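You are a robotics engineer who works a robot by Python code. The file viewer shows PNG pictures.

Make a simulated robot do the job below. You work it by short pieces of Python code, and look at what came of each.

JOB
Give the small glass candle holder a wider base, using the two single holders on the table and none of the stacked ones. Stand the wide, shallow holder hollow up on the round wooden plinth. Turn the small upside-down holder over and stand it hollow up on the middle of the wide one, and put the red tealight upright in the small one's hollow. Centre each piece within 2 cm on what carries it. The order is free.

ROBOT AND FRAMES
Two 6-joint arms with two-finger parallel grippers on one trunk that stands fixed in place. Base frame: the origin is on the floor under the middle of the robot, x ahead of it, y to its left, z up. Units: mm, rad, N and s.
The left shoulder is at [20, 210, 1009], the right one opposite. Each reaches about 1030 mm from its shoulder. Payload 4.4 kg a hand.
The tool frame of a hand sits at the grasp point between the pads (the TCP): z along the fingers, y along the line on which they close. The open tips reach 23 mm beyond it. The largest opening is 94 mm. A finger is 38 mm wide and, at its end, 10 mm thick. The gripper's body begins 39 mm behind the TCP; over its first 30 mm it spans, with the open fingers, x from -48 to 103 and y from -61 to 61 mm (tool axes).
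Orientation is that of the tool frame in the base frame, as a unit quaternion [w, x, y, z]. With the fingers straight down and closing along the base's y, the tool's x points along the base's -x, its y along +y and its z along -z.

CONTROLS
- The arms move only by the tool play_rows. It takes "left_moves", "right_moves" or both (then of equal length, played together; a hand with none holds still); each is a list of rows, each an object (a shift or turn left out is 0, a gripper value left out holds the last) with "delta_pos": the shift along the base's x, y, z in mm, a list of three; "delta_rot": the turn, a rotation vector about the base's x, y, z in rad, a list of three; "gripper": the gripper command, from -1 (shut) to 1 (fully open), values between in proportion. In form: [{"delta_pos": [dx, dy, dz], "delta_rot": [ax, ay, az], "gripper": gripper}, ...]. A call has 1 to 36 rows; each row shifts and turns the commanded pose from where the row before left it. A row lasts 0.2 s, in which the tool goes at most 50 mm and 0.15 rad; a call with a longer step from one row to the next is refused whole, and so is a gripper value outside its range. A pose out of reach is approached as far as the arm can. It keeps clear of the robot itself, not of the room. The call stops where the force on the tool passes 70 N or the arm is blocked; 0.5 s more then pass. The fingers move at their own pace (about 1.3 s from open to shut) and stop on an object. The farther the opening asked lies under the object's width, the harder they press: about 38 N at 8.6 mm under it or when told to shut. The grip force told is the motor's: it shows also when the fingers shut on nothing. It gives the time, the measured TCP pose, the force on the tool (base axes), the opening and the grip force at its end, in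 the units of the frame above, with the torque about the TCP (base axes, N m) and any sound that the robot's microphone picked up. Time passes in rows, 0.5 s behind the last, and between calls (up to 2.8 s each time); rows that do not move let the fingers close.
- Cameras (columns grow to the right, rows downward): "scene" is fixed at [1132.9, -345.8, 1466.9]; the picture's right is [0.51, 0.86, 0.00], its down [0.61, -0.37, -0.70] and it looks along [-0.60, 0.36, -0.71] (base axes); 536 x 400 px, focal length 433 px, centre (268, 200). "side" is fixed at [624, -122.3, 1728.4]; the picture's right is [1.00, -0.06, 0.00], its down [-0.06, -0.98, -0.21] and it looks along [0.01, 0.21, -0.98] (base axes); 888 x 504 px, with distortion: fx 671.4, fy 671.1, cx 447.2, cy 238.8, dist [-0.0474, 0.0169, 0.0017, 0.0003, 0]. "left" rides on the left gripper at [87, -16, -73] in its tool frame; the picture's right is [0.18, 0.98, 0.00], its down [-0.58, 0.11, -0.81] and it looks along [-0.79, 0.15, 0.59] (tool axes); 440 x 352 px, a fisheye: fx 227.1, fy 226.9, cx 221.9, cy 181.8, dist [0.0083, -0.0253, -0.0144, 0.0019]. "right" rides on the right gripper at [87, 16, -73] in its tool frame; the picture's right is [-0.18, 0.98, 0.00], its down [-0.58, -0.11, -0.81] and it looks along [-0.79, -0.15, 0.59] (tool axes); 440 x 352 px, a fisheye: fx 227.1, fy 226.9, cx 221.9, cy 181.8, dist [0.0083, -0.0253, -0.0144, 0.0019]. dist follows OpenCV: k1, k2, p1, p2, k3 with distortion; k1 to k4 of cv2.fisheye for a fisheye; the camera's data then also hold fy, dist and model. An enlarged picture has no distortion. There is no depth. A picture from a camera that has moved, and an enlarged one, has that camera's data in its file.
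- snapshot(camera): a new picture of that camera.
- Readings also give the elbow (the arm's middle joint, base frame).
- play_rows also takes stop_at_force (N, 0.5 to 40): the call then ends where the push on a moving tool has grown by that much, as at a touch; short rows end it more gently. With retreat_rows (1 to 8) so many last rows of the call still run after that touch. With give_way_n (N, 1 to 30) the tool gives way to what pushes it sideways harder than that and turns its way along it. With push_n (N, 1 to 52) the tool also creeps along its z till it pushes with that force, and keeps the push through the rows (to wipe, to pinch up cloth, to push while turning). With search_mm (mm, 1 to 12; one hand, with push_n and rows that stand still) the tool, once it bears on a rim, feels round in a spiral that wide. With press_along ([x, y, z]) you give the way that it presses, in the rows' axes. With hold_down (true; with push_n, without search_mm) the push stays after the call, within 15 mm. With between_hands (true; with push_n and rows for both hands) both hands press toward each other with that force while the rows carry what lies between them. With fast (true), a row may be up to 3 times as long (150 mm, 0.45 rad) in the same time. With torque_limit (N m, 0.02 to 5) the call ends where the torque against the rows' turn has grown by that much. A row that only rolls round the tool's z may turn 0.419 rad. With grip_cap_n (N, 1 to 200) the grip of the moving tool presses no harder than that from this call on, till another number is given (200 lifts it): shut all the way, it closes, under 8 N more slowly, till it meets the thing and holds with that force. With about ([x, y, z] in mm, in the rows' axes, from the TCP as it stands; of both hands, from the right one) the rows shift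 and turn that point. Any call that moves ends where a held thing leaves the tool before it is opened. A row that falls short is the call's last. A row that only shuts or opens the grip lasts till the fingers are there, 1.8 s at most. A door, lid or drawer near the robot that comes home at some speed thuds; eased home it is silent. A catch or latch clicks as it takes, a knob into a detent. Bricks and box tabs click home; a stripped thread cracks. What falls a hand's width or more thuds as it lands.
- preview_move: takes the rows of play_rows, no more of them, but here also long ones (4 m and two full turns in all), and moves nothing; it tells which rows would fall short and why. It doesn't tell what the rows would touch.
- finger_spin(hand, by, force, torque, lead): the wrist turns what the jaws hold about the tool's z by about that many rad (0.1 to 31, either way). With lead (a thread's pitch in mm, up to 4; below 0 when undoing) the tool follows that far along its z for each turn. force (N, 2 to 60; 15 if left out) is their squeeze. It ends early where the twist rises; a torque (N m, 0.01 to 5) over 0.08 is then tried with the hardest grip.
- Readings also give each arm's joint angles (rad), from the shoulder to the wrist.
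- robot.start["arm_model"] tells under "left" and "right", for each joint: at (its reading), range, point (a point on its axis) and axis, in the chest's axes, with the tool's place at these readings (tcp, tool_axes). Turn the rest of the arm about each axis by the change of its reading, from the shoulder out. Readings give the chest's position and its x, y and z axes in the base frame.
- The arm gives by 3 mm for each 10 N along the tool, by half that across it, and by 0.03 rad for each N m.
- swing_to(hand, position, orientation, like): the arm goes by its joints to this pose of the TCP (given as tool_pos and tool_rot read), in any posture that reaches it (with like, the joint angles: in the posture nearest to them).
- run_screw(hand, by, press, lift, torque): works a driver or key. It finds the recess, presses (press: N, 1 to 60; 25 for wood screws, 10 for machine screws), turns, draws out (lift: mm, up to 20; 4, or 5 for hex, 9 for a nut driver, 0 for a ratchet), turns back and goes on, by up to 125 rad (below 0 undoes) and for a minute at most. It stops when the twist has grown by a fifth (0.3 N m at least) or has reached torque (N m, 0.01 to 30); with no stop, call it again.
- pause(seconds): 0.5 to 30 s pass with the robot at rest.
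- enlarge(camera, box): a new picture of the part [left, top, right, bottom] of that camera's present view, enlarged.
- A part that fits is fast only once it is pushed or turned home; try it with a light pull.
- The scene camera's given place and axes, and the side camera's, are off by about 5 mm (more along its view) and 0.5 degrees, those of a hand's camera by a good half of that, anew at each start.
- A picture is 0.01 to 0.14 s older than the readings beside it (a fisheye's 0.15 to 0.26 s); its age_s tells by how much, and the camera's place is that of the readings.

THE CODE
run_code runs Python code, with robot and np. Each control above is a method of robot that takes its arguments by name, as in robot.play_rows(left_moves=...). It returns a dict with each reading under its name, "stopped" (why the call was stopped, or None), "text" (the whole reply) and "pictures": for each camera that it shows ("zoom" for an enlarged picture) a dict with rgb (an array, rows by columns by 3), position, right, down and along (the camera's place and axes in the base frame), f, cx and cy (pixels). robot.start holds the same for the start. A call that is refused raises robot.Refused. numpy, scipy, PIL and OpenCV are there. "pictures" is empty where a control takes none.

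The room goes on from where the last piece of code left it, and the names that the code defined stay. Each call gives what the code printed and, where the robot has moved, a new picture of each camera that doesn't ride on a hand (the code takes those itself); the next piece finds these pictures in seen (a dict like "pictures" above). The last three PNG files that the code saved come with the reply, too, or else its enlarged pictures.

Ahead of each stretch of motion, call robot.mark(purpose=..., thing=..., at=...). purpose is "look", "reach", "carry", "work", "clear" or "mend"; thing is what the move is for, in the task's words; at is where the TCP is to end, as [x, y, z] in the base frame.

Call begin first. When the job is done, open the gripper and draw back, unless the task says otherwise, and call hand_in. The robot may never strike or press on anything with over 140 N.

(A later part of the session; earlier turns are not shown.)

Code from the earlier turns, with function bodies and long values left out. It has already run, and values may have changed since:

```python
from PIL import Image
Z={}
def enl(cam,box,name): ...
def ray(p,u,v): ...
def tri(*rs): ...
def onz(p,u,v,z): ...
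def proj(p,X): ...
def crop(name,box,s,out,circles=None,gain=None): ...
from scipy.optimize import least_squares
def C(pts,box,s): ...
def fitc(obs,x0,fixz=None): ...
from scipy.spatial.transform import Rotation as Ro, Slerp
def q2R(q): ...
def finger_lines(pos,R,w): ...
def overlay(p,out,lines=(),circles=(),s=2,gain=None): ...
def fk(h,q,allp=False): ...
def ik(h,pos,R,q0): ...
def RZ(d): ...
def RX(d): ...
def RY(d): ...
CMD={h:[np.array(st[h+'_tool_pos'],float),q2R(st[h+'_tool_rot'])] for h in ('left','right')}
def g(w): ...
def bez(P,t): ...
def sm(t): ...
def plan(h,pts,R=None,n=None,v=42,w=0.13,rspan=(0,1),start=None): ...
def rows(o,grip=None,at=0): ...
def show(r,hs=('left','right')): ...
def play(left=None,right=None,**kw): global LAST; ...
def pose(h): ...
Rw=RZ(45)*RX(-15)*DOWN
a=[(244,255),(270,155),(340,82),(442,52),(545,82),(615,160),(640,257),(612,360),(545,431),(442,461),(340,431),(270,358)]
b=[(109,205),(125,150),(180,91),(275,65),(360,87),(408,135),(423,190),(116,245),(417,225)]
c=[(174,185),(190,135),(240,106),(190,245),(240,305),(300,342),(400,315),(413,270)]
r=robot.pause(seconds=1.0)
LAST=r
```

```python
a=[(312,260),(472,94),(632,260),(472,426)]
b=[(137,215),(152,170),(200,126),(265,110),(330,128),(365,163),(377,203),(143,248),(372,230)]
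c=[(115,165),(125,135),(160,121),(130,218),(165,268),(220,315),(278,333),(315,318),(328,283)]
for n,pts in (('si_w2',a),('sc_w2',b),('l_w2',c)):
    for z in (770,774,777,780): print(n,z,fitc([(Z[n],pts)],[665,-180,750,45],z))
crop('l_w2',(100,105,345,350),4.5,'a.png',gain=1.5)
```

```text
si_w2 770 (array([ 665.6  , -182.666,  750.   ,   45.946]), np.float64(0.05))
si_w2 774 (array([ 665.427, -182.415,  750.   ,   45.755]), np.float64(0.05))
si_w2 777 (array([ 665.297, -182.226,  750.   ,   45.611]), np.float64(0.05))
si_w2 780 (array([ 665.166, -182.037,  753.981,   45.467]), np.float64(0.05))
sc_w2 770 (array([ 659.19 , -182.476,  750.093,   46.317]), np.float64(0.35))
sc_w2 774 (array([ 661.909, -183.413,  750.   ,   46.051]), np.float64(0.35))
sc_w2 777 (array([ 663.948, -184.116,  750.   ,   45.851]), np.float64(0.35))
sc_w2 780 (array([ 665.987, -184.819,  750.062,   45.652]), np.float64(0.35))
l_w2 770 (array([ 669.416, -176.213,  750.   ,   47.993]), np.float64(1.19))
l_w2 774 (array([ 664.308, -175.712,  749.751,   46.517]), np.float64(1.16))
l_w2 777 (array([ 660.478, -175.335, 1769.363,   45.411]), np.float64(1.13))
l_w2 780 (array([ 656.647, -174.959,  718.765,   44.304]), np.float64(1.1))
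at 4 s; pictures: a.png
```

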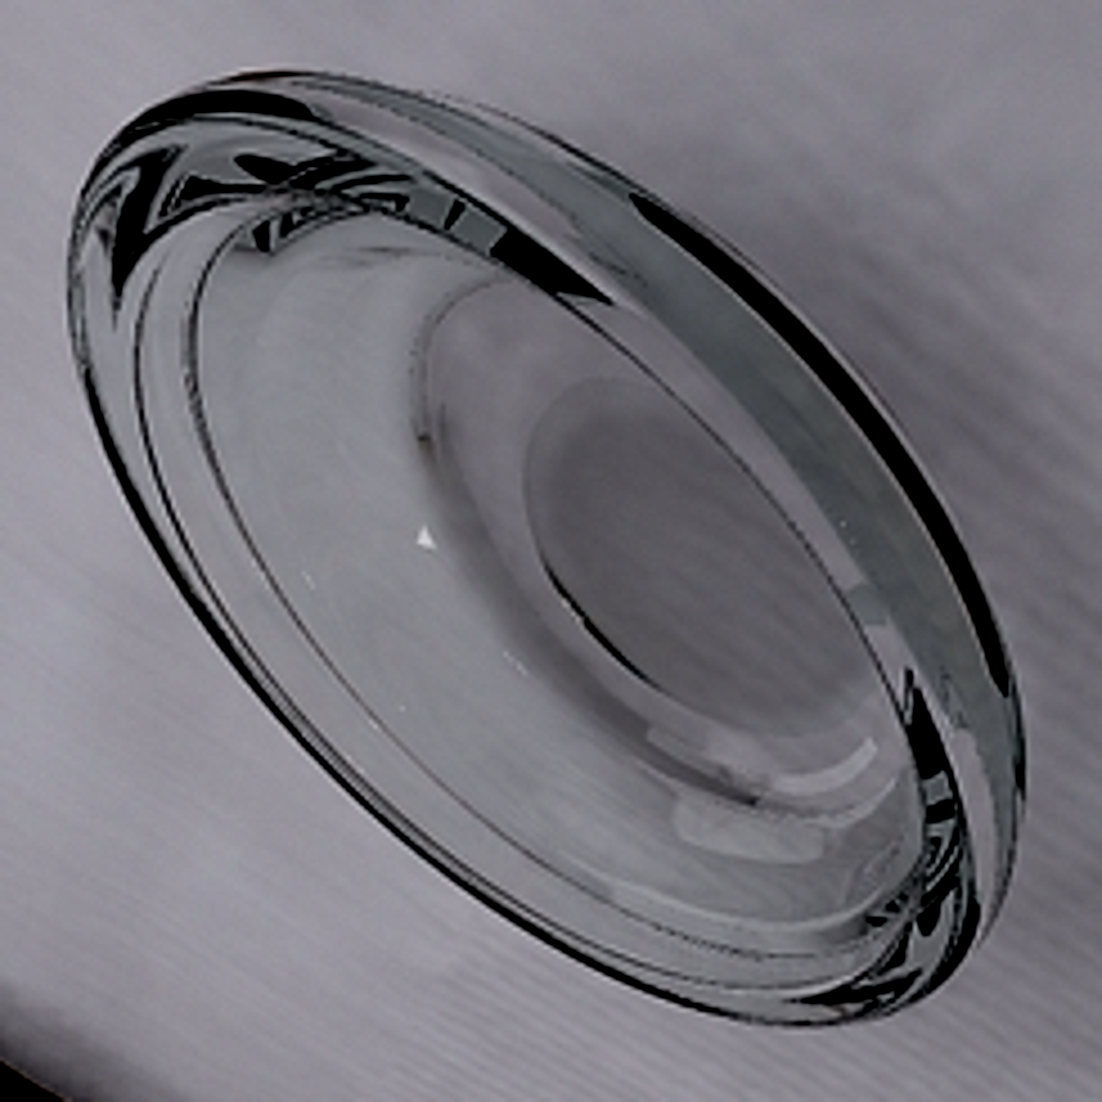

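```python
W=np.array([665,-180,750.])
Gw=W+RZ(45).apply([0,43.3,38])
pre=Gw-40*Rw.apply([0,0,1])
o=plan('left',[pre+[0,0,3],pre,Gw],Rw,v=20)
rw=rows(o); print(len(rw),robot.preview_move(left_moves=rw)['text'])
robot.mark(purpose='reach',thing='wide, shallow holder',at=Gw.tolist())
r=play(left=rw)
circ=[(W+[0,0,26.8],46,(255,0,0)),(W+[0,0,27],39.7,(0,255,0)),(W+[0,0,8],28,(0,0,255))]
p=enl('left',[70,60,310,260],'l1'); p2=enl('scene',[170,215,260,305],'s1'); p3=enl('side',[414,359,534,463],'s2')
fl=finger_lines(*pose('left'),r['left_gripper_width'])
overlay(p,'a.png',fl,circ,s=2.5); overlay(p2,'b.png',fl,circ); overlay(p3,'c.png',fl,circ,s=1.3)
```

```text
7 every row is in reach
t 5.9 stopped None
left pos [632.1, -149.1, 789.9] cmd [ 634.382 -149.382  788.   ] roterr [-0.002 -0.003 -0.002] F [-0.2, 0.0, 0.1] T [-0.04, -0.02, -0.01] w 36.2 gf 0.1
l1 (440, 440, 3) {'position': array([ 569.4, -207.5,  863.6]), 'right': array([-0.8  ,  0.543, -0.256]), 'down': array([0.189, 0.633, 0.751]), 'along': array([ 0.569,  0.552, -0.609]), 'f': 318.3, 'cx': 293.9, 'cy': 268.9, 'age_s': 0.232}
s1 (400, 536, 3) {'position': array([1132.9, -345.8, 1466.9]), 'right': array([0.514, 0.858, 0.   ]), 'down': array([ 0.612, -0.367, -0.701]), 'along': array([-0.601,  0.36 , -0.714]), 'f': 1923.0, 'cx': 503.6, 'cy': -66.7, 'age_s': 0.121}
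s2 (505, 888, 3) {'position': array([ 624. , -122.3, 1728.4]), 'right': array([ 0.998, -0.061,  0.   ]), 'down': array([-0.06 , -0.977, -0.206]), 'along': array([ 0.013,  0.206, -0.979]), 'f': 3230.6, 'cx': 314.3, 'cy': -579.0, 'age_s': 0.108}
at 6 s; pictures: scene, side, a.png, b.png, c.png
```

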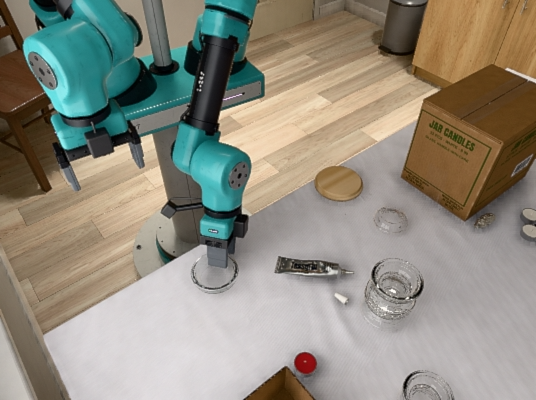

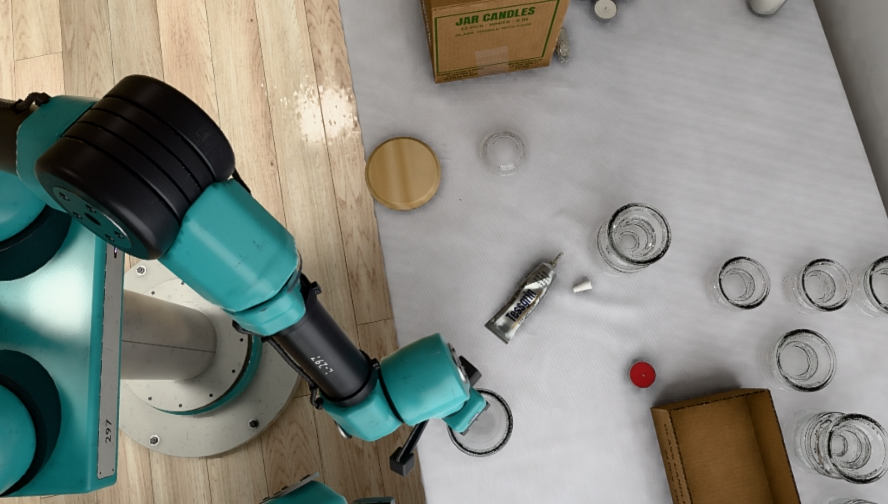

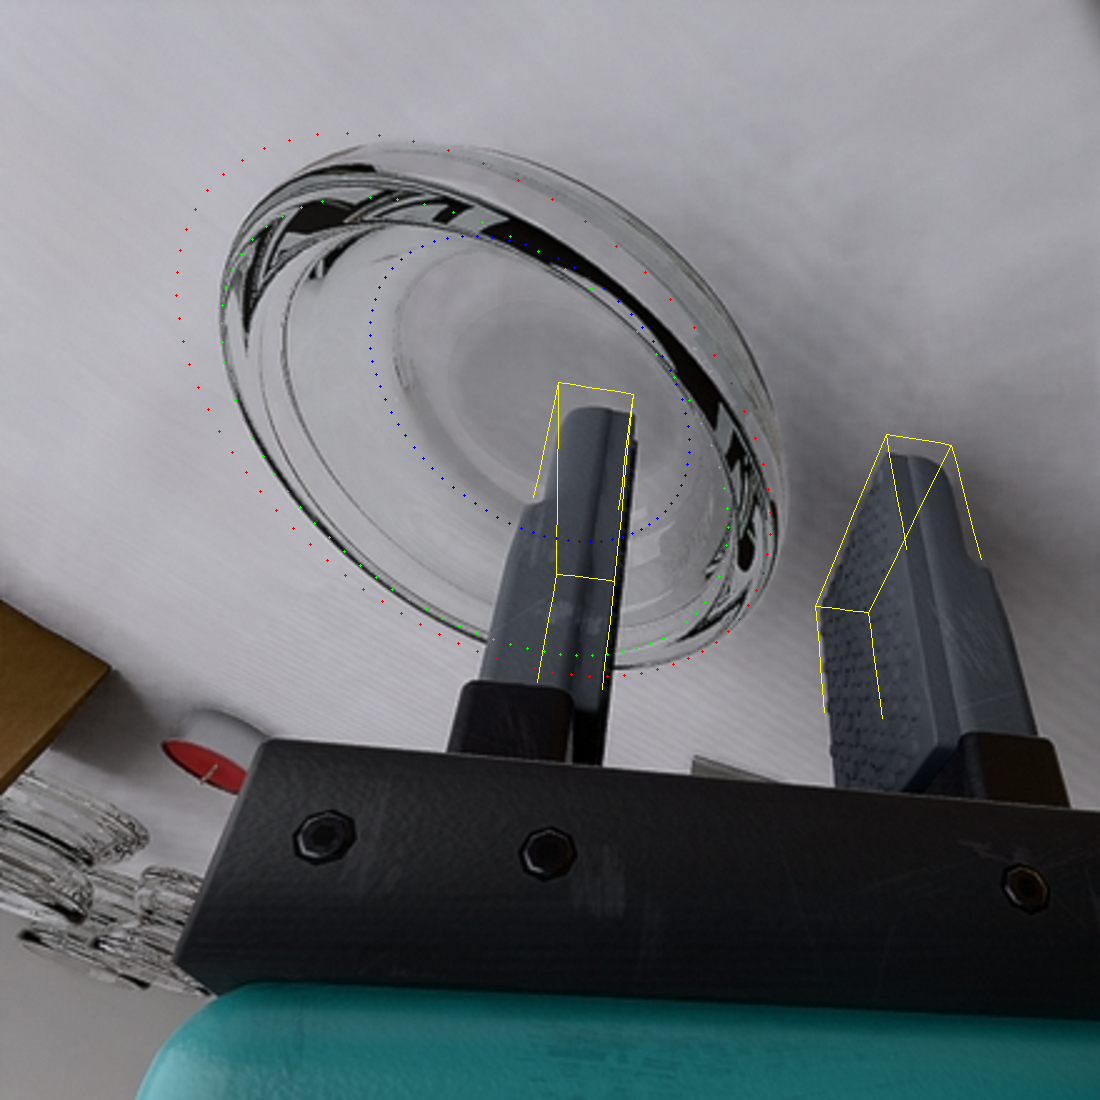

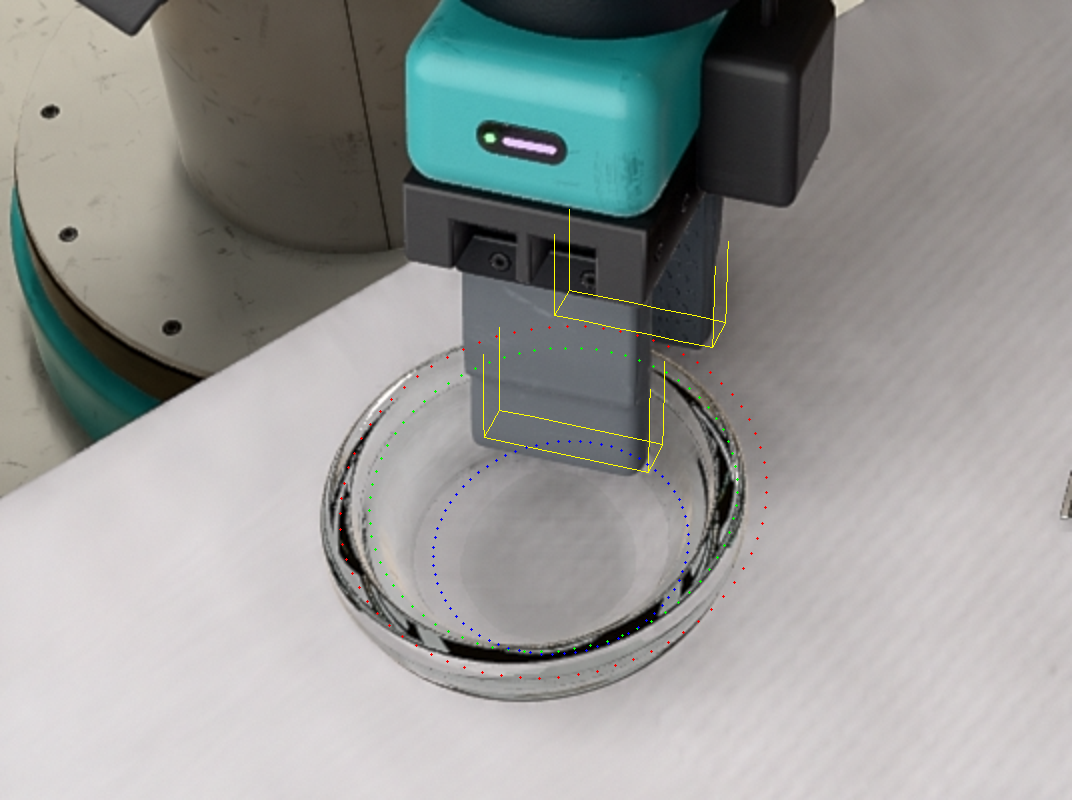

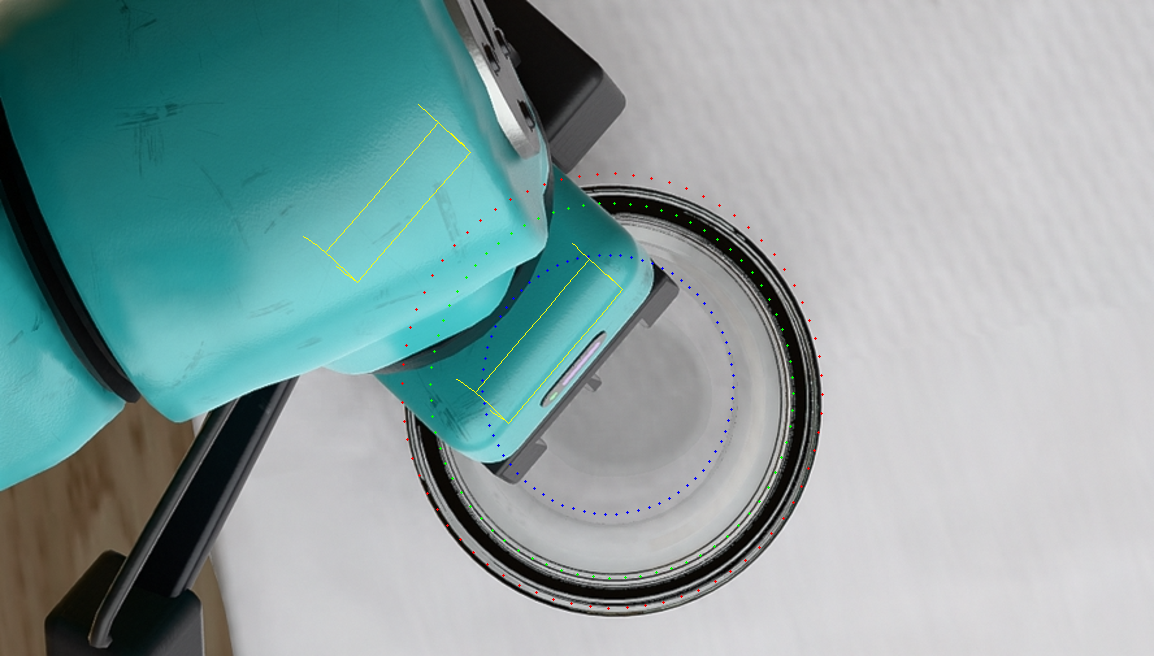

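```python
def fit_torus(obs,x0,Rm,rb,free_tilt=False,freeR=False,R0=None):
    t=np.linspace(0,2*np.pi,1441); R0=R0 or Ro.identity()
    rs=[ray(p,u,v) for p,pts in obs for u,v in pts]
    def res(q):
        Rr=R0*Ro.from_rotvec([q[3],q[4],0]) if free_tilt else R0
        RR=Rm+(q[5] if freeR else 0)
        P=q[:3]+Rr.apply(np.stack([RR*np.cos(t),RR*np.sin(t),0*t],1)); nrm=Rr.apply([0,0,1]); out=[]
        for o,d in rs:
            dist=np.linalg.norm(np.cross(P-o,d),axis=1).min()
            X=o+d*((q[:3]-o)@nrm)/(d@nrm); sg=1 if np.linalg.norm(X-q[:3])>RR else -1
            out.append(sg*dist-rb)
        return np.r_[out,1e-3*q[3:]]
    s=least_squares(res,np.r_[x0,0,0,0],diff_step=None,x_scale=[1,1,1,.02,.02,1]); return s.x,round(float(np.std(s.fun)),2)
c1=[(u/2.5,v/2.5) for u,v in [(221,310),(240,230),(300,168),(231,400),(275,485),(350,568),(420,620),(485,650),(630,668),(700,650),(760,600),(780,530)]]
c0=C([(67,280),(90,165),(160,98),(270,69),(85,410),(160,570),(300,750),(480,905),(650,995),(820,1025),(920,1000),(990,925)],(100,105),4.5)
for n,pts in (('l1',c1),('l_w2',c0),('si_w2',a),('sc_w2',b)):
    print(n,fit_torus([(Z[n],pts)],[665,-180,776],42.6,3))
print(fit_torus([(Z['l1'],c1),(Z['l_w2'],c0)],[665,-180,776],42.6,3,freeR=True))
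print(fit_torus([(Z['l1'],c1),(Z['si_w2'],a)],[665,-180,776],42.6,3,freeR=True))
print(fit_torus([(Z['sc_w2'],b),(Z['si_w2'],a)],[665,-180,776],42.6,3,freeR=True))
print(fit_torus([(Z['l1'],c1)],[665,-180,776],42.6,3,free_tilt=True))
P,R=pose('left'); print(R.inv().apply(Z['l1']['position']-P))
```

```text
l1 (array([ 666.256, -176.753,  772.171,    0.   ,    0.   ,    0.   ]), 0.46)
l_w2 (array([ 664.374, -176.335,  773.448,    0.   ,    0.   ,    0.   ]), 0.27)
si_w2 (array([ 665.287, -182.21 ,  777.081,    0.   ,    0.   ,    0.   ]), 0.04)
sc_w2 (array([ 666.039, -184.856,  779.246,    0.   ,    0.   ,    0.   ]), 0.21)
(array([ 666.979, -176.579,  771.47 ,    0.   ,    0.   ,    0.527]), 0.43)
(array([ 664.563, -178.716,  773.833,    0.   ,    0.   ,   -0.506]), 1.53)
(array([ 664.642, -183.747,  776.999,    0.   ,    0.   ,    0.065]), 0.71)
(array([ 665.791, -176.904,  770.969,    0.011,   -0.049,    0.   ]), 0.27)
[ 85.549 -16.623 -71.962]
at 6 s; pictures: none, as the robot has not moved
```

```python
robot.mark(purpose='reach',thing='wide, shallow holder',at=(Gw+[2,1,-3.5]).tolist())
r=play(left=[{'delta_pos':[2,1,-3.5]},{'gripper':-1},{}],grip_cap_n=30)
Pg=pose('left')
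p=enl('left',[70,60,310,260],'l1'); p2=enl('scene',[170,215,260,305],'s1')
overlay(p,'a.png',s=2.5); overlay(p2,'b.png')
```

```text
t 7.2 stopped None
left pos [635.5, -148.3, 786.8] cmd [ 636.382 -148.382  784.5  ] roterr [-0.003 -0.004 -0.003] F [-0.4, 0.1, 2.8] T [-0.14, -0.15, -0.02] w 17.5 gf 25.3
l1 (440, 440, 3) {'position': array([ 572.1, -206.7,  861. ]), 'right': array([-0.801,  0.541, -0.257]), 'down': array([0.19 , 0.636, 0.748]), 'along': array([ 0.568,  0.551, -0.612]), 'f': 318.3, 'cx': 293.9, 'cy': 268.9, 'age_s': 0.242}
s1 (400, 536, 3) {'position': array([1132.9, -345.8, 1466.9]), 'right': array([0.514, 0.858, 0.   ]), 'down': array([ 0.612, -0.367, -0.701]), 'along': array([-0.601,  0.36 , -0.714]), 'f': 1923.0, 'cx': 503.6, 'cy': -66.7, 'age_s': 0.097}
at 7 s; pictures: scene, side, s1.png, a.png, b.png
```

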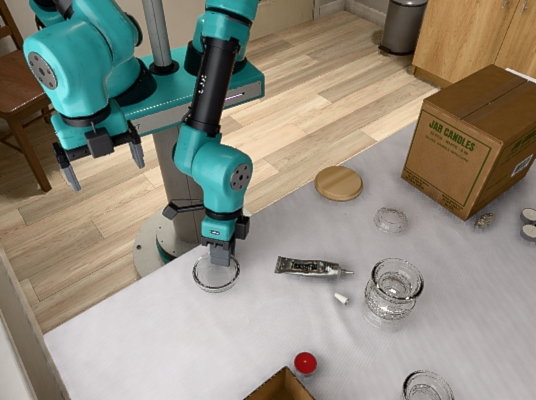

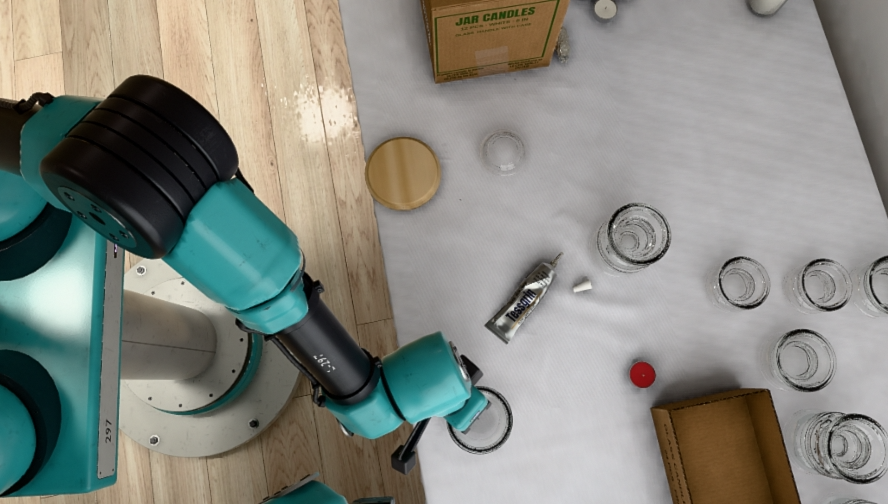

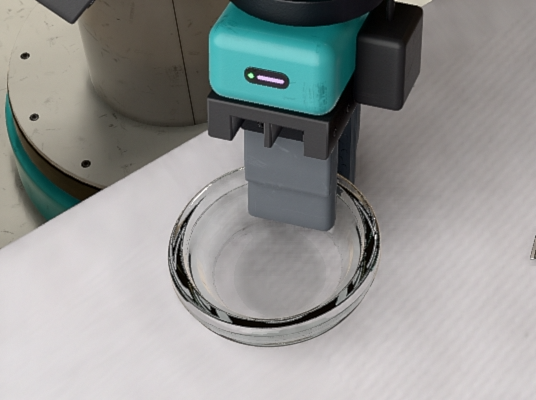

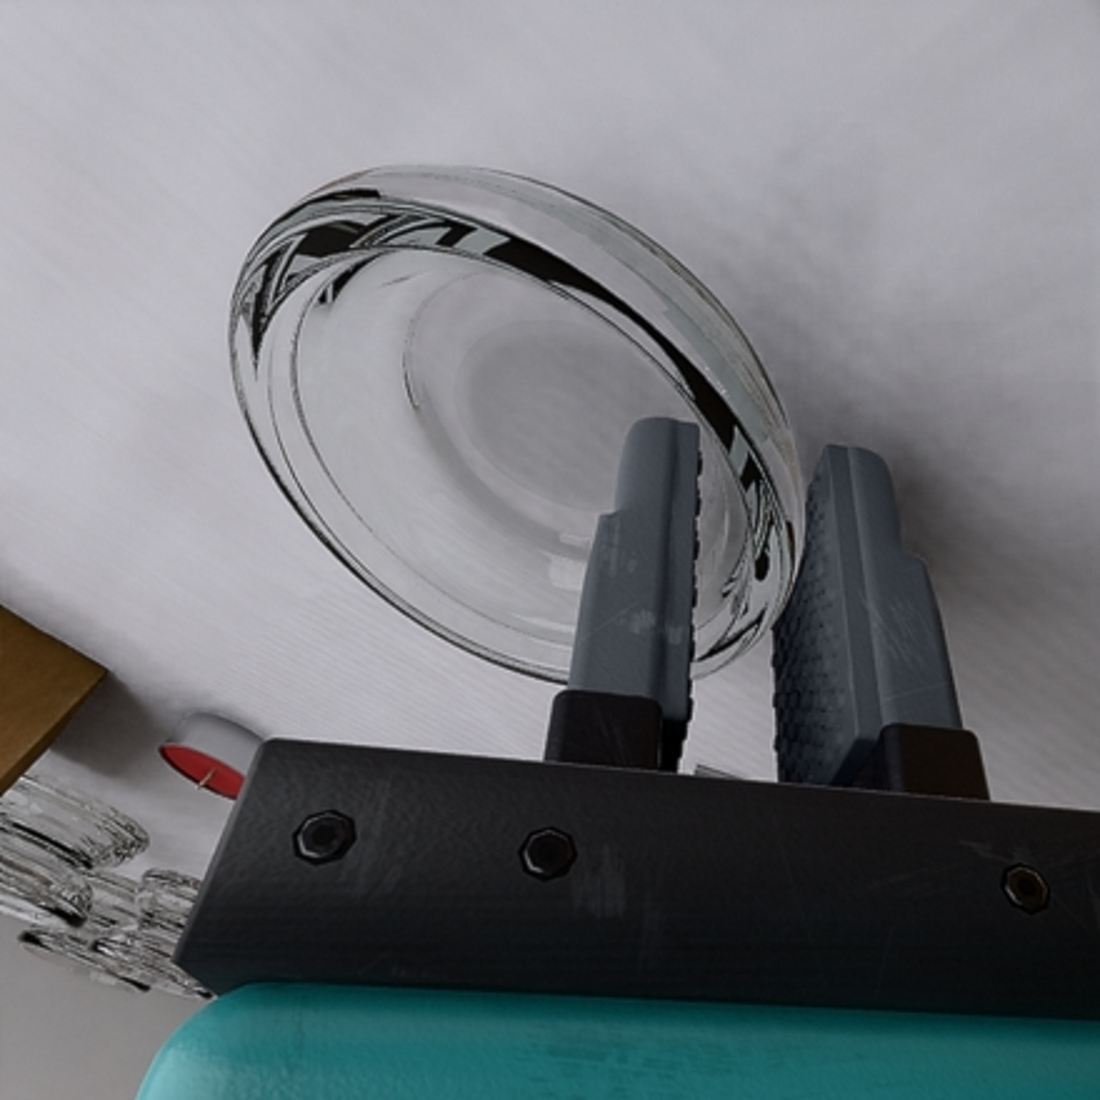

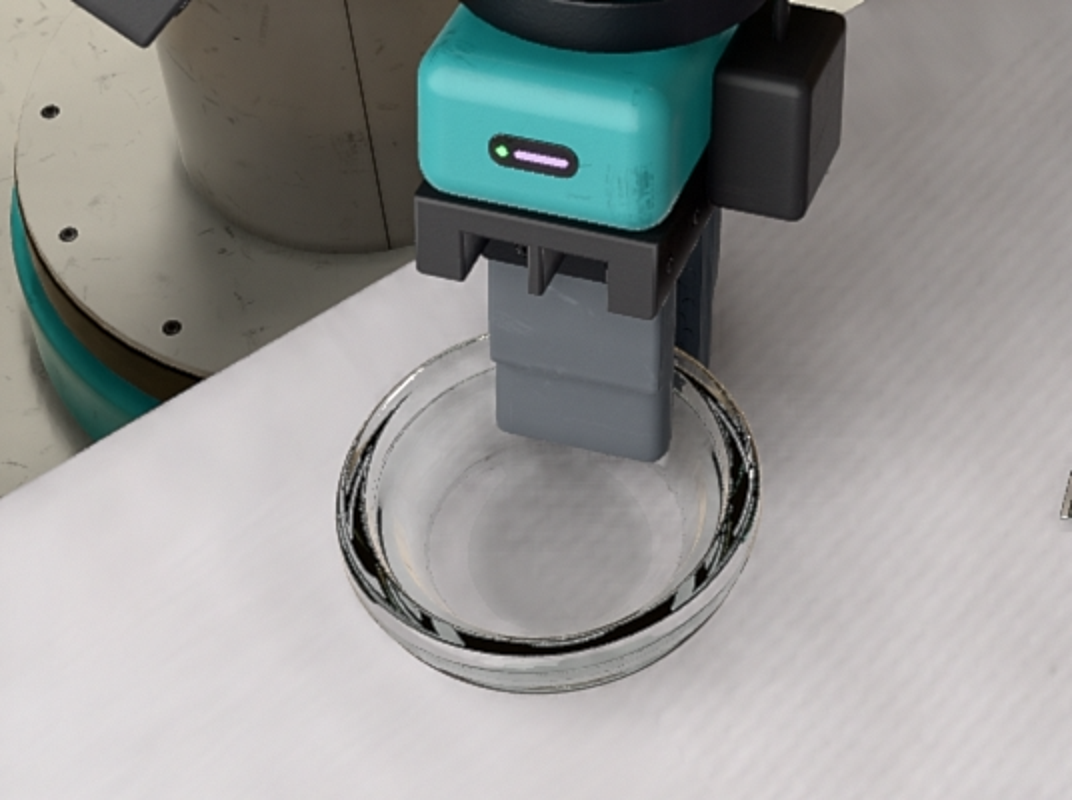

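```python
c2=[(u/2.5,v/2.5) for u,v in [(228,340),(245,262),(305,195),(238,410),(278,490),(350,575),(420,627),(490,662),(565,682),(700,678),(750,650),(792,592)]]
print(fit_torus([(Z['l1'],c2)],[665,-180,776],42.6,3,free_tilt=True))
PL=np.array([575.7,187.5,768.])
robot.mark(purpose='carry',thing='wide, shallow holder',at=(PL+[-30,31,37]).tolist())
o=plan('left',[CMD['left'][0]+[-3,4,28]],v=9)
r=play(left=rows(o)+[{}])
p=enl('left',[70,60,310,260],'l1'); p2=enl('scene',[170,205,260,295],'s1')
overlay(p,'a.png',s=2.5); overlay(p2,'b.png')
```

```text
(array([ 665.16 , -173.395,  772.054,   -0.011,   -0.023,    0.   ]), 0.15)
t 8.5 stopped None
left pos [632.8, -141.2, 815.0] cmd [ 633.382 -144.382  812.5  ] roterr [-0.002 -0.003 -0.002] F [0.2, 0.7, -2.4] T [0.07, 0.03, 0.0] w 15.0 gf 32.6
l1 (440, 440, 3) {'position': array([ 569. , -199.6,  888.5]), 'right': array([-0.799,  0.544, -0.257]), 'down': array([0.189, 0.633, 0.751]), 'along': array([ 0.571,  0.551, -0.608]), 'f': 318.3, 'cx': 293.9, 'cy': 268.9, 'age_s': 0.236}
s1 (400, 536, 3) {'position': array([1132.9, -345.8, 1466.9]), 'right': array([0.514, 0.858, 0.   ]), 'down': array([ 0.612, -0.367, -0.701]), 'along': array([-0.601,  0.36 , -0.714]), 'f': 1923.0, 'cx': 503.6, 'cy': -22.2, 'age_s': 0.125}
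at 9 s; pictures: scene, side, s1.png, a.png, b.png
```

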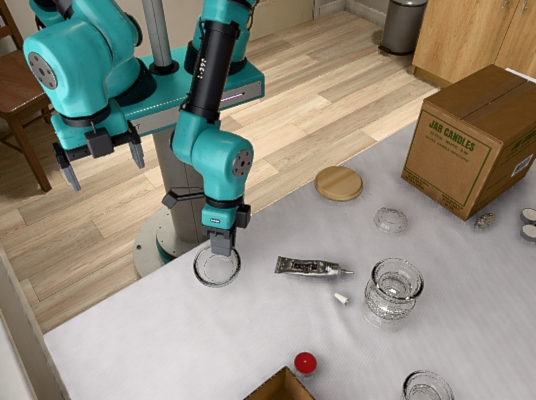

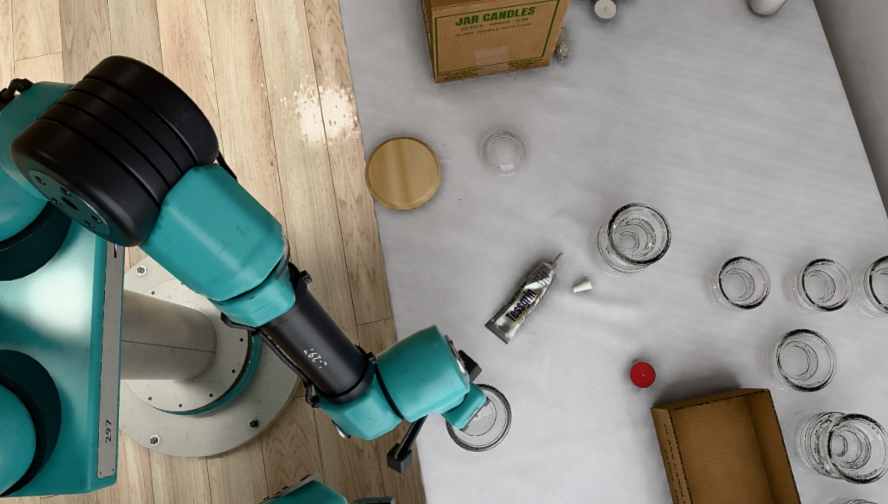

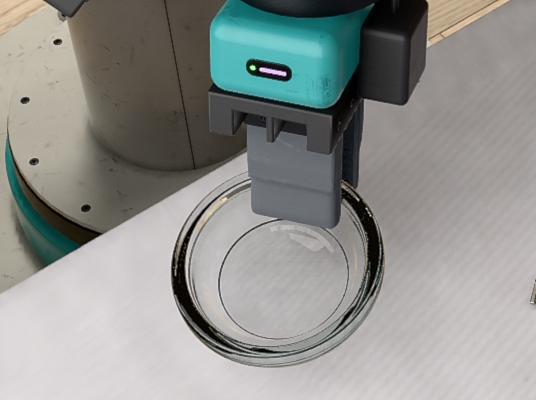

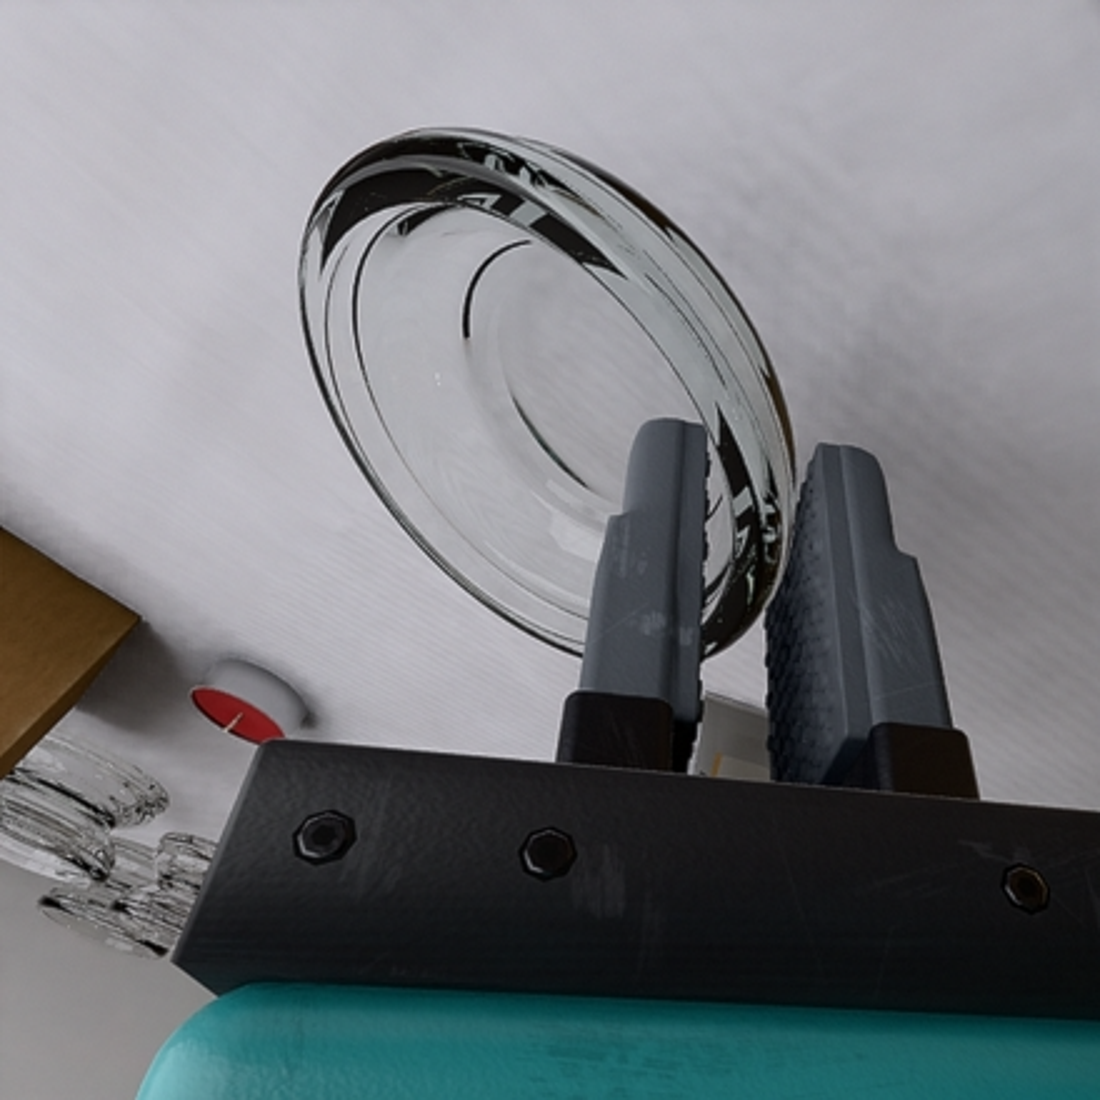

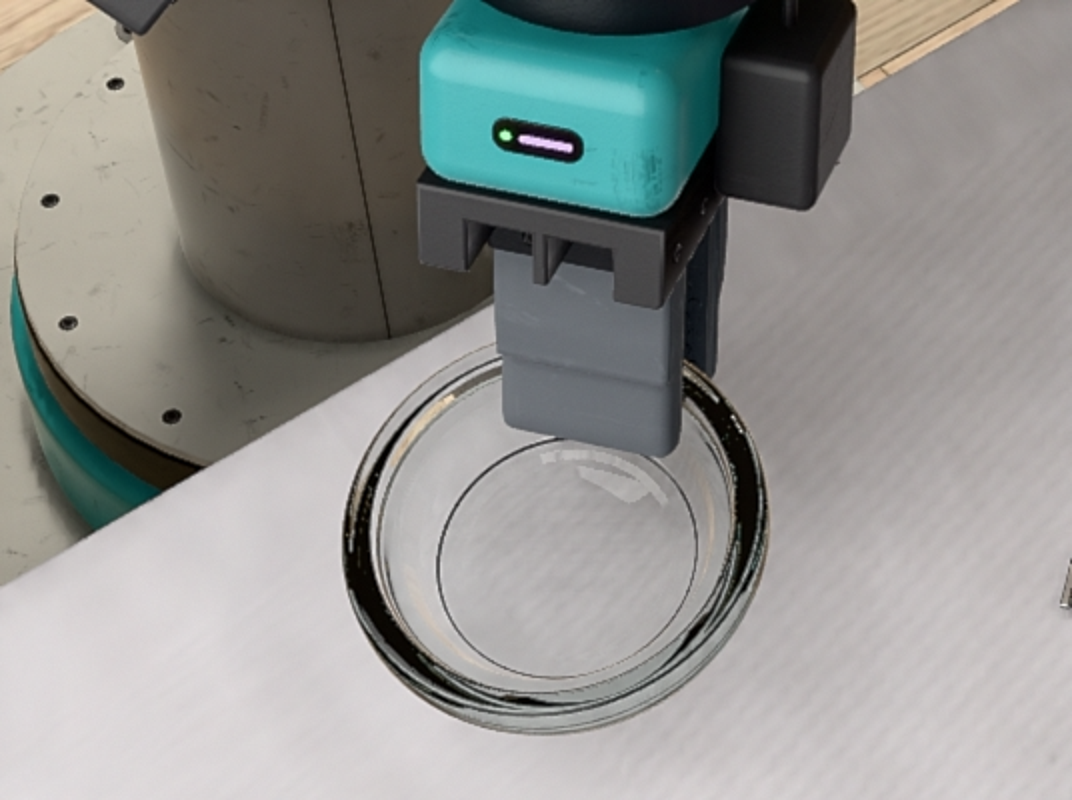

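```python
c3=[(u/2.5,v/2.5) for u,v in [(298,275),(312,205),(360,152),(430,127),(307,350),(345,445),(410,540),(480,603),(545,643),(580,657),(705,660),(745,635),(783,575)]]
x,e=fit_torus([(Z['l1'],c3)],[655,-165,790],42.6,3,free_tilt=True); print(x,e,np.degrees(np.hypot(x[3],x[4])))
s3=[(u/2,v/2) for u,v in [(343,540),(365,450),(430,375),(495,343),(690,362),(745,425),(769,510),(355,615),(400,685),(755,590)]]
print(fit_torus([(Z['s1'],s3)],[655,-165,790],42.6,3,free_tilt=True,R0=Ro.from_rotvec([x[3],x[4],0])))
P,R=pose('left'); print('rel',x[:3]-P,'at grasp',np.array([665.16,-173.4,772.05])-Pg[0])
```

```text
[ 663.23  -167.696  790.585    0.157    0.131    0.   ] 0.09 11.723754848382145
(array([ 667.624, -178.734,  799.922,    0.041,    0.067,    0.   ]), 0.21)
rel [ 30.43  -26.496 -24.415] at grasp [ 29.66 -25.1  -14.75]
at 9 s; pictures: none, as the robot has not moved
```

```python
rel=np.array([31.8,-27.9,-24.4]); Rc=Ro.from_rotvec([-0.175,-0.168])
for yaw in (0,-15,15):
    Rp=RZ(yaw)*Rc*CMD['left'][1]; Tp=np.array([PL[0],PL[1],791])-(RZ(yaw)*Rc).apply(rel)
    p0=CMD['left'][0]
    o=plan('left',[p0+[-10,30,45],Tp+[5,-25,70],Tp+[0,0,12]],Rp,v=32,rspan=(0.1,0.9))
    print(yaw,len(o),Tp,robot.preview_move(left_moves=rows(o))['text'])
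    q=LAST['left_joint angles']
    for p,R in o[::2]+[o[-1]]:
        q,e=ik('left',p,R,q); print('  ',p,q,round(e,2))
```

```text
Traceback (most recent call last):
  File "code21", line 2, in <module>
    rel=np.array([31.8,-27.9,-24.4]); Rc=Ro.from_rotvec([-0.175,-0.168])
                                         ~~~~~~~~~~~~~~^^^^^^^^^^^^^^^^^
ValueError: Expected `rot_vec` to have shape (3,) or (N, 3), got (2,)
at 9 s; pictures: none, as the robot has not moved
```

```python
rel=np.array([31.8,-27.9,-24.4]); Rc=Ro.from_rotvec([-0.175,-0.168,0])
for yaw in (0,-15,-30):
    Rp=RZ(yaw)*Rc*CMD['left'][1]; Tp=np.array([PL[0],PL[1],791])-(RZ(yaw)*Rc).apply(rel)
    p0=CMD['left'][0]
    o=plan('left',[p0+[-10,30,45],Tp+[5,-25,70],Tp+[0,0,12]],Rp,v=32,rspan=(0.3,0.95))
    print(yaw,len(o),Tp,robot.preview_move(left_moves=rows(o))['text'])
    q=LAST['left_joint angles']
    for p,R in o[::2]+[o[-1]]:
        q,e=ik('left',p,R,q); print('  ',p,q,round(e,2))
```

```text
0 18 [540.696 218.738 804.561] left hand would fall short: row 11, 12, 13, 14, 15 (row 11: joint 6 at its end (1 is at the shoulder); short by 11.0 mm and 0.017 rad; another posture of the arm reaches the last pose)
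   [ 633.382 -144.382  812.5  ] [-0.552  1.092  0.     1.674 -0.676  0.379  1.937] 0.0
   [ 630.242 -133.857  821.725] [-0.546  1.063  0.     1.705 -0.681  0.376  1.936] 0.0
   [619.631 -94.656 836.519] [-0.506  0.985  0.     1.815 -0.745  0.343  1.965] 0.0
   [604.453 -36.393 847.251] [-0.43   0.89   0.     1.96  -0.881  0.29   2.031] 0.0
   [589.276  22.875 852.488] [-0.283  0.794  0.     2.134 -1.413  0.175  2.423] 0.0
   [574.204  82.395 853.334] [-0.081  0.724  0.     2.217 -2.13   0.108  2.941] 0.0
   [559.328 141.788 848.894] [ 0.06   0.672  0.     2.246 -2.334  0.054  3.002] 11.2
   [546.385 194.365 836.126] [ 0.184  0.649  0.     2.25  -2.457  0.005  3.002] 23.83
   [541.05  217.047 819.728] [ 0.242  0.664  0.     2.24  -2.515 -0.005  3.002] 29.23
   [540.696 218.738 816.561] [ 0.248  0.669  0.     2.238 -2.52  -0.003  3.002] 29.8
-15 18 [549.973 226.733 804.561] left hand would fall short: row 13, 14, 15 (row 13: joint 6 at its end (1 is at the shoulder); short by 31.0 mm and 0.052 rad; another posture of the arm reaches the last pose)
   [ 633.382 -144.382  812.5  ] [-0.552  1.092  0.     1.674 -0.676  0.379  1.937] 0.0
   [ 630.347 -133.621  821.796] [-0.545  1.063  0.     1.705 -0.681  0.376  1.935] 0.0
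   [620.612 -93.525 836.579] [-0.504  0.985  0.     1.813 -0.742  0.344  1.959] 0.0
   [606.978 -33.982 847.276] [-0.426  0.89   0.     1.953 -0.863  0.293  2.008] 0.0
   [593.45   26.57  852.492] [-0.302  0.798  0.     2.101 -1.129  0.171  2.098] 0.0
   [580.053  87.369 853.335] [-0.118  0.723  0.     2.209 -1.664  0.063  2.396] 0.0
   [566.825 148.035 848.918] [-0.079  0.677  0.     2.236 -0.953 -0.008  1.587] 0.0
   [555.24  201.764 836.206] [ 0.096  0.652  0.     2.287 -1.309 -0.108  1.719] 0.0
   [550.324 225.009 819.768] [ 0.156  0.667  0.     2.287 -1.301 -0.136  1.639] 0.0
   [549.973 226.733 816.561] [ 0.158  0.672  0.     2.286 -1.279 -0.138  1.614] 0.0
-30 18 [561.004 232.055 804.561] every row is in reach
   [ 633.382 -144.382  812.5  ] [-0.552  1.092  0.     1.674 -0.676  0.379  1.937] 0.0
   [ 630.495 -133.474  821.836] [-0.545  1.063  0.     1.705 -0.68   0.376  1.934] 0.0
   [621.822 -92.786 836.614] [-0.503  0.986  0.     1.809 -0.737  0.346  1.952] 0.0
   [610.015 -32.381 847.291] [-0.424  0.893  0.     1.942 -0.841  0.298  1.981] 0.0
   [598.425  29.038 852.495] [-0.326  0.809  0.     2.04  -0.769  0.199  1.7  ] 0.0
   [586.993  90.701 853.335] [-0.239  0.754  0.     2.026 -0.253  0.201  0.985] 0.0
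   [575.702 152.223 848.929] [-0.11   0.717  0.     1.98   0.16   0.289  0.339] 0.0
   [565.731 206.714 836.247] [ 0.023  0.707  0.     1.942  0.346  0.388 -0.07 ] 0.0
   [561.346 230.311 819.789] [ 0.082  0.724  0.     1.927  0.386  0.407 -0.19 ] 0.0
   [561.004 232.055 816.561] [ 0.088  0.729  0.     1.926  0.39   0.404 -0.2  ] 0.0
at 9 s; pictures: scene, side
```

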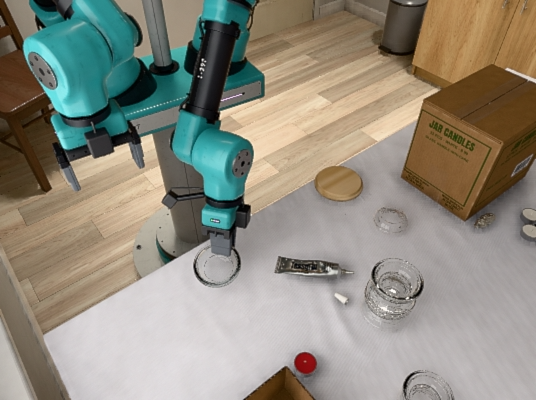

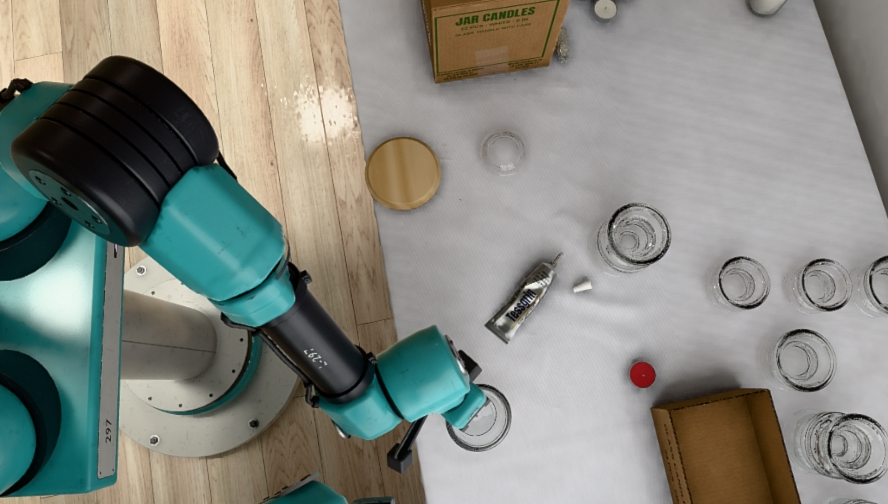

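```python
yaw=-30
Rp=RZ(yaw)*Rc*CMD['left'][1]; Tp=np.array([PL[0],PL[1],791])-(RZ(yaw)*Rc).apply(rel)
p0=CMD['left'][0]
o=plan('left',[p0+[-10,30,45],Tp+[5,-25,70],Tp+[0,-1,13]],Rp,v=30,rspan=(0.1,0.85))
pv=robot.preview_move(left_moves=rows(o)); print(pv['text'])
q=LAST['left_joint angles'];Q=[]
for p,R in o:
    q,e=ik('left',p,R,q); Q.append(q)
print(np.abs(np.diff(Q,axis=0)).max(0),np.min(Q,0))
if 'every row' in pv['text'] and np.abs(np.diff(Q,axis=0)).max()<0.45:
    robot.mark(purpose='carry',thing='wide, shallow holder',at=Tp.tolist())
    r=play(left=rows(o))
    p=enl('left',[60,30,320,260],'l1'); p2=enl('scene',[299,130,389,210],'s1'); p3=enl('side',[353,110,453,216],'s2')
    overlay(p,'a.png',s=2.5); overlay(p2,'b.png'); overlay(p3,'c.png',s=1.5)
```

```text
every row is in reach
[0.065 0.048 0.    0.066 0.211 0.049 0.299] [-0.552  0.709  0.     1.674 -0.72   0.2   -0.197]
t 12.5 stopped None
left pos [559.9, 231.1, 818.0] cmd [561.004 231.055 817.561] roterr [ 0.001 -0.     0.005] F [0.0, 0.2, -2.1] T [0.1, 0.07, 0.0] w 14.9 gf 32.1
l1 (440, 440, 3) {'position': array([469.9, 229.1, 889.5]), 'right': array([-0.407,  0.782, -0.473]), 'down': array([0.437, 0.621, 0.651]), 'along': array([ 0.802,  0.058, -0.594]), 'f': 255.8, 'cx': 296.0, 'cy': 301.6, 'age_s': 0.25}
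s1 (400, 536, 3) {'position': array([1132.9, -345.8, 1466.9]), 'right': array([0.514, 0.858, 0.   ]), 'down': array([ 0.612, -0.367, -0.701]), 'along': array([-0.601,  0.36 , -0.714]), 'f': 2163.3, 'cx': -112.0, 'cy': 350.0, 'age_s': 0.106}
s2 (505, 888, 3) {'position': array([ 624. , -122.3, 1728.4]), 'right': array([ 0.998, -0.061,  0.   ]), 'down': array([-0.06 , -0.977, -0.206]), 'along': array([ 0.013,  0.206, -0.979]), 'f': 3178.1, 'cx': 653.8, 'cy': 612.4, 'age_s': 0.093}
at 13 s; pictures: scene, side, a.png, b.png, c.png
```

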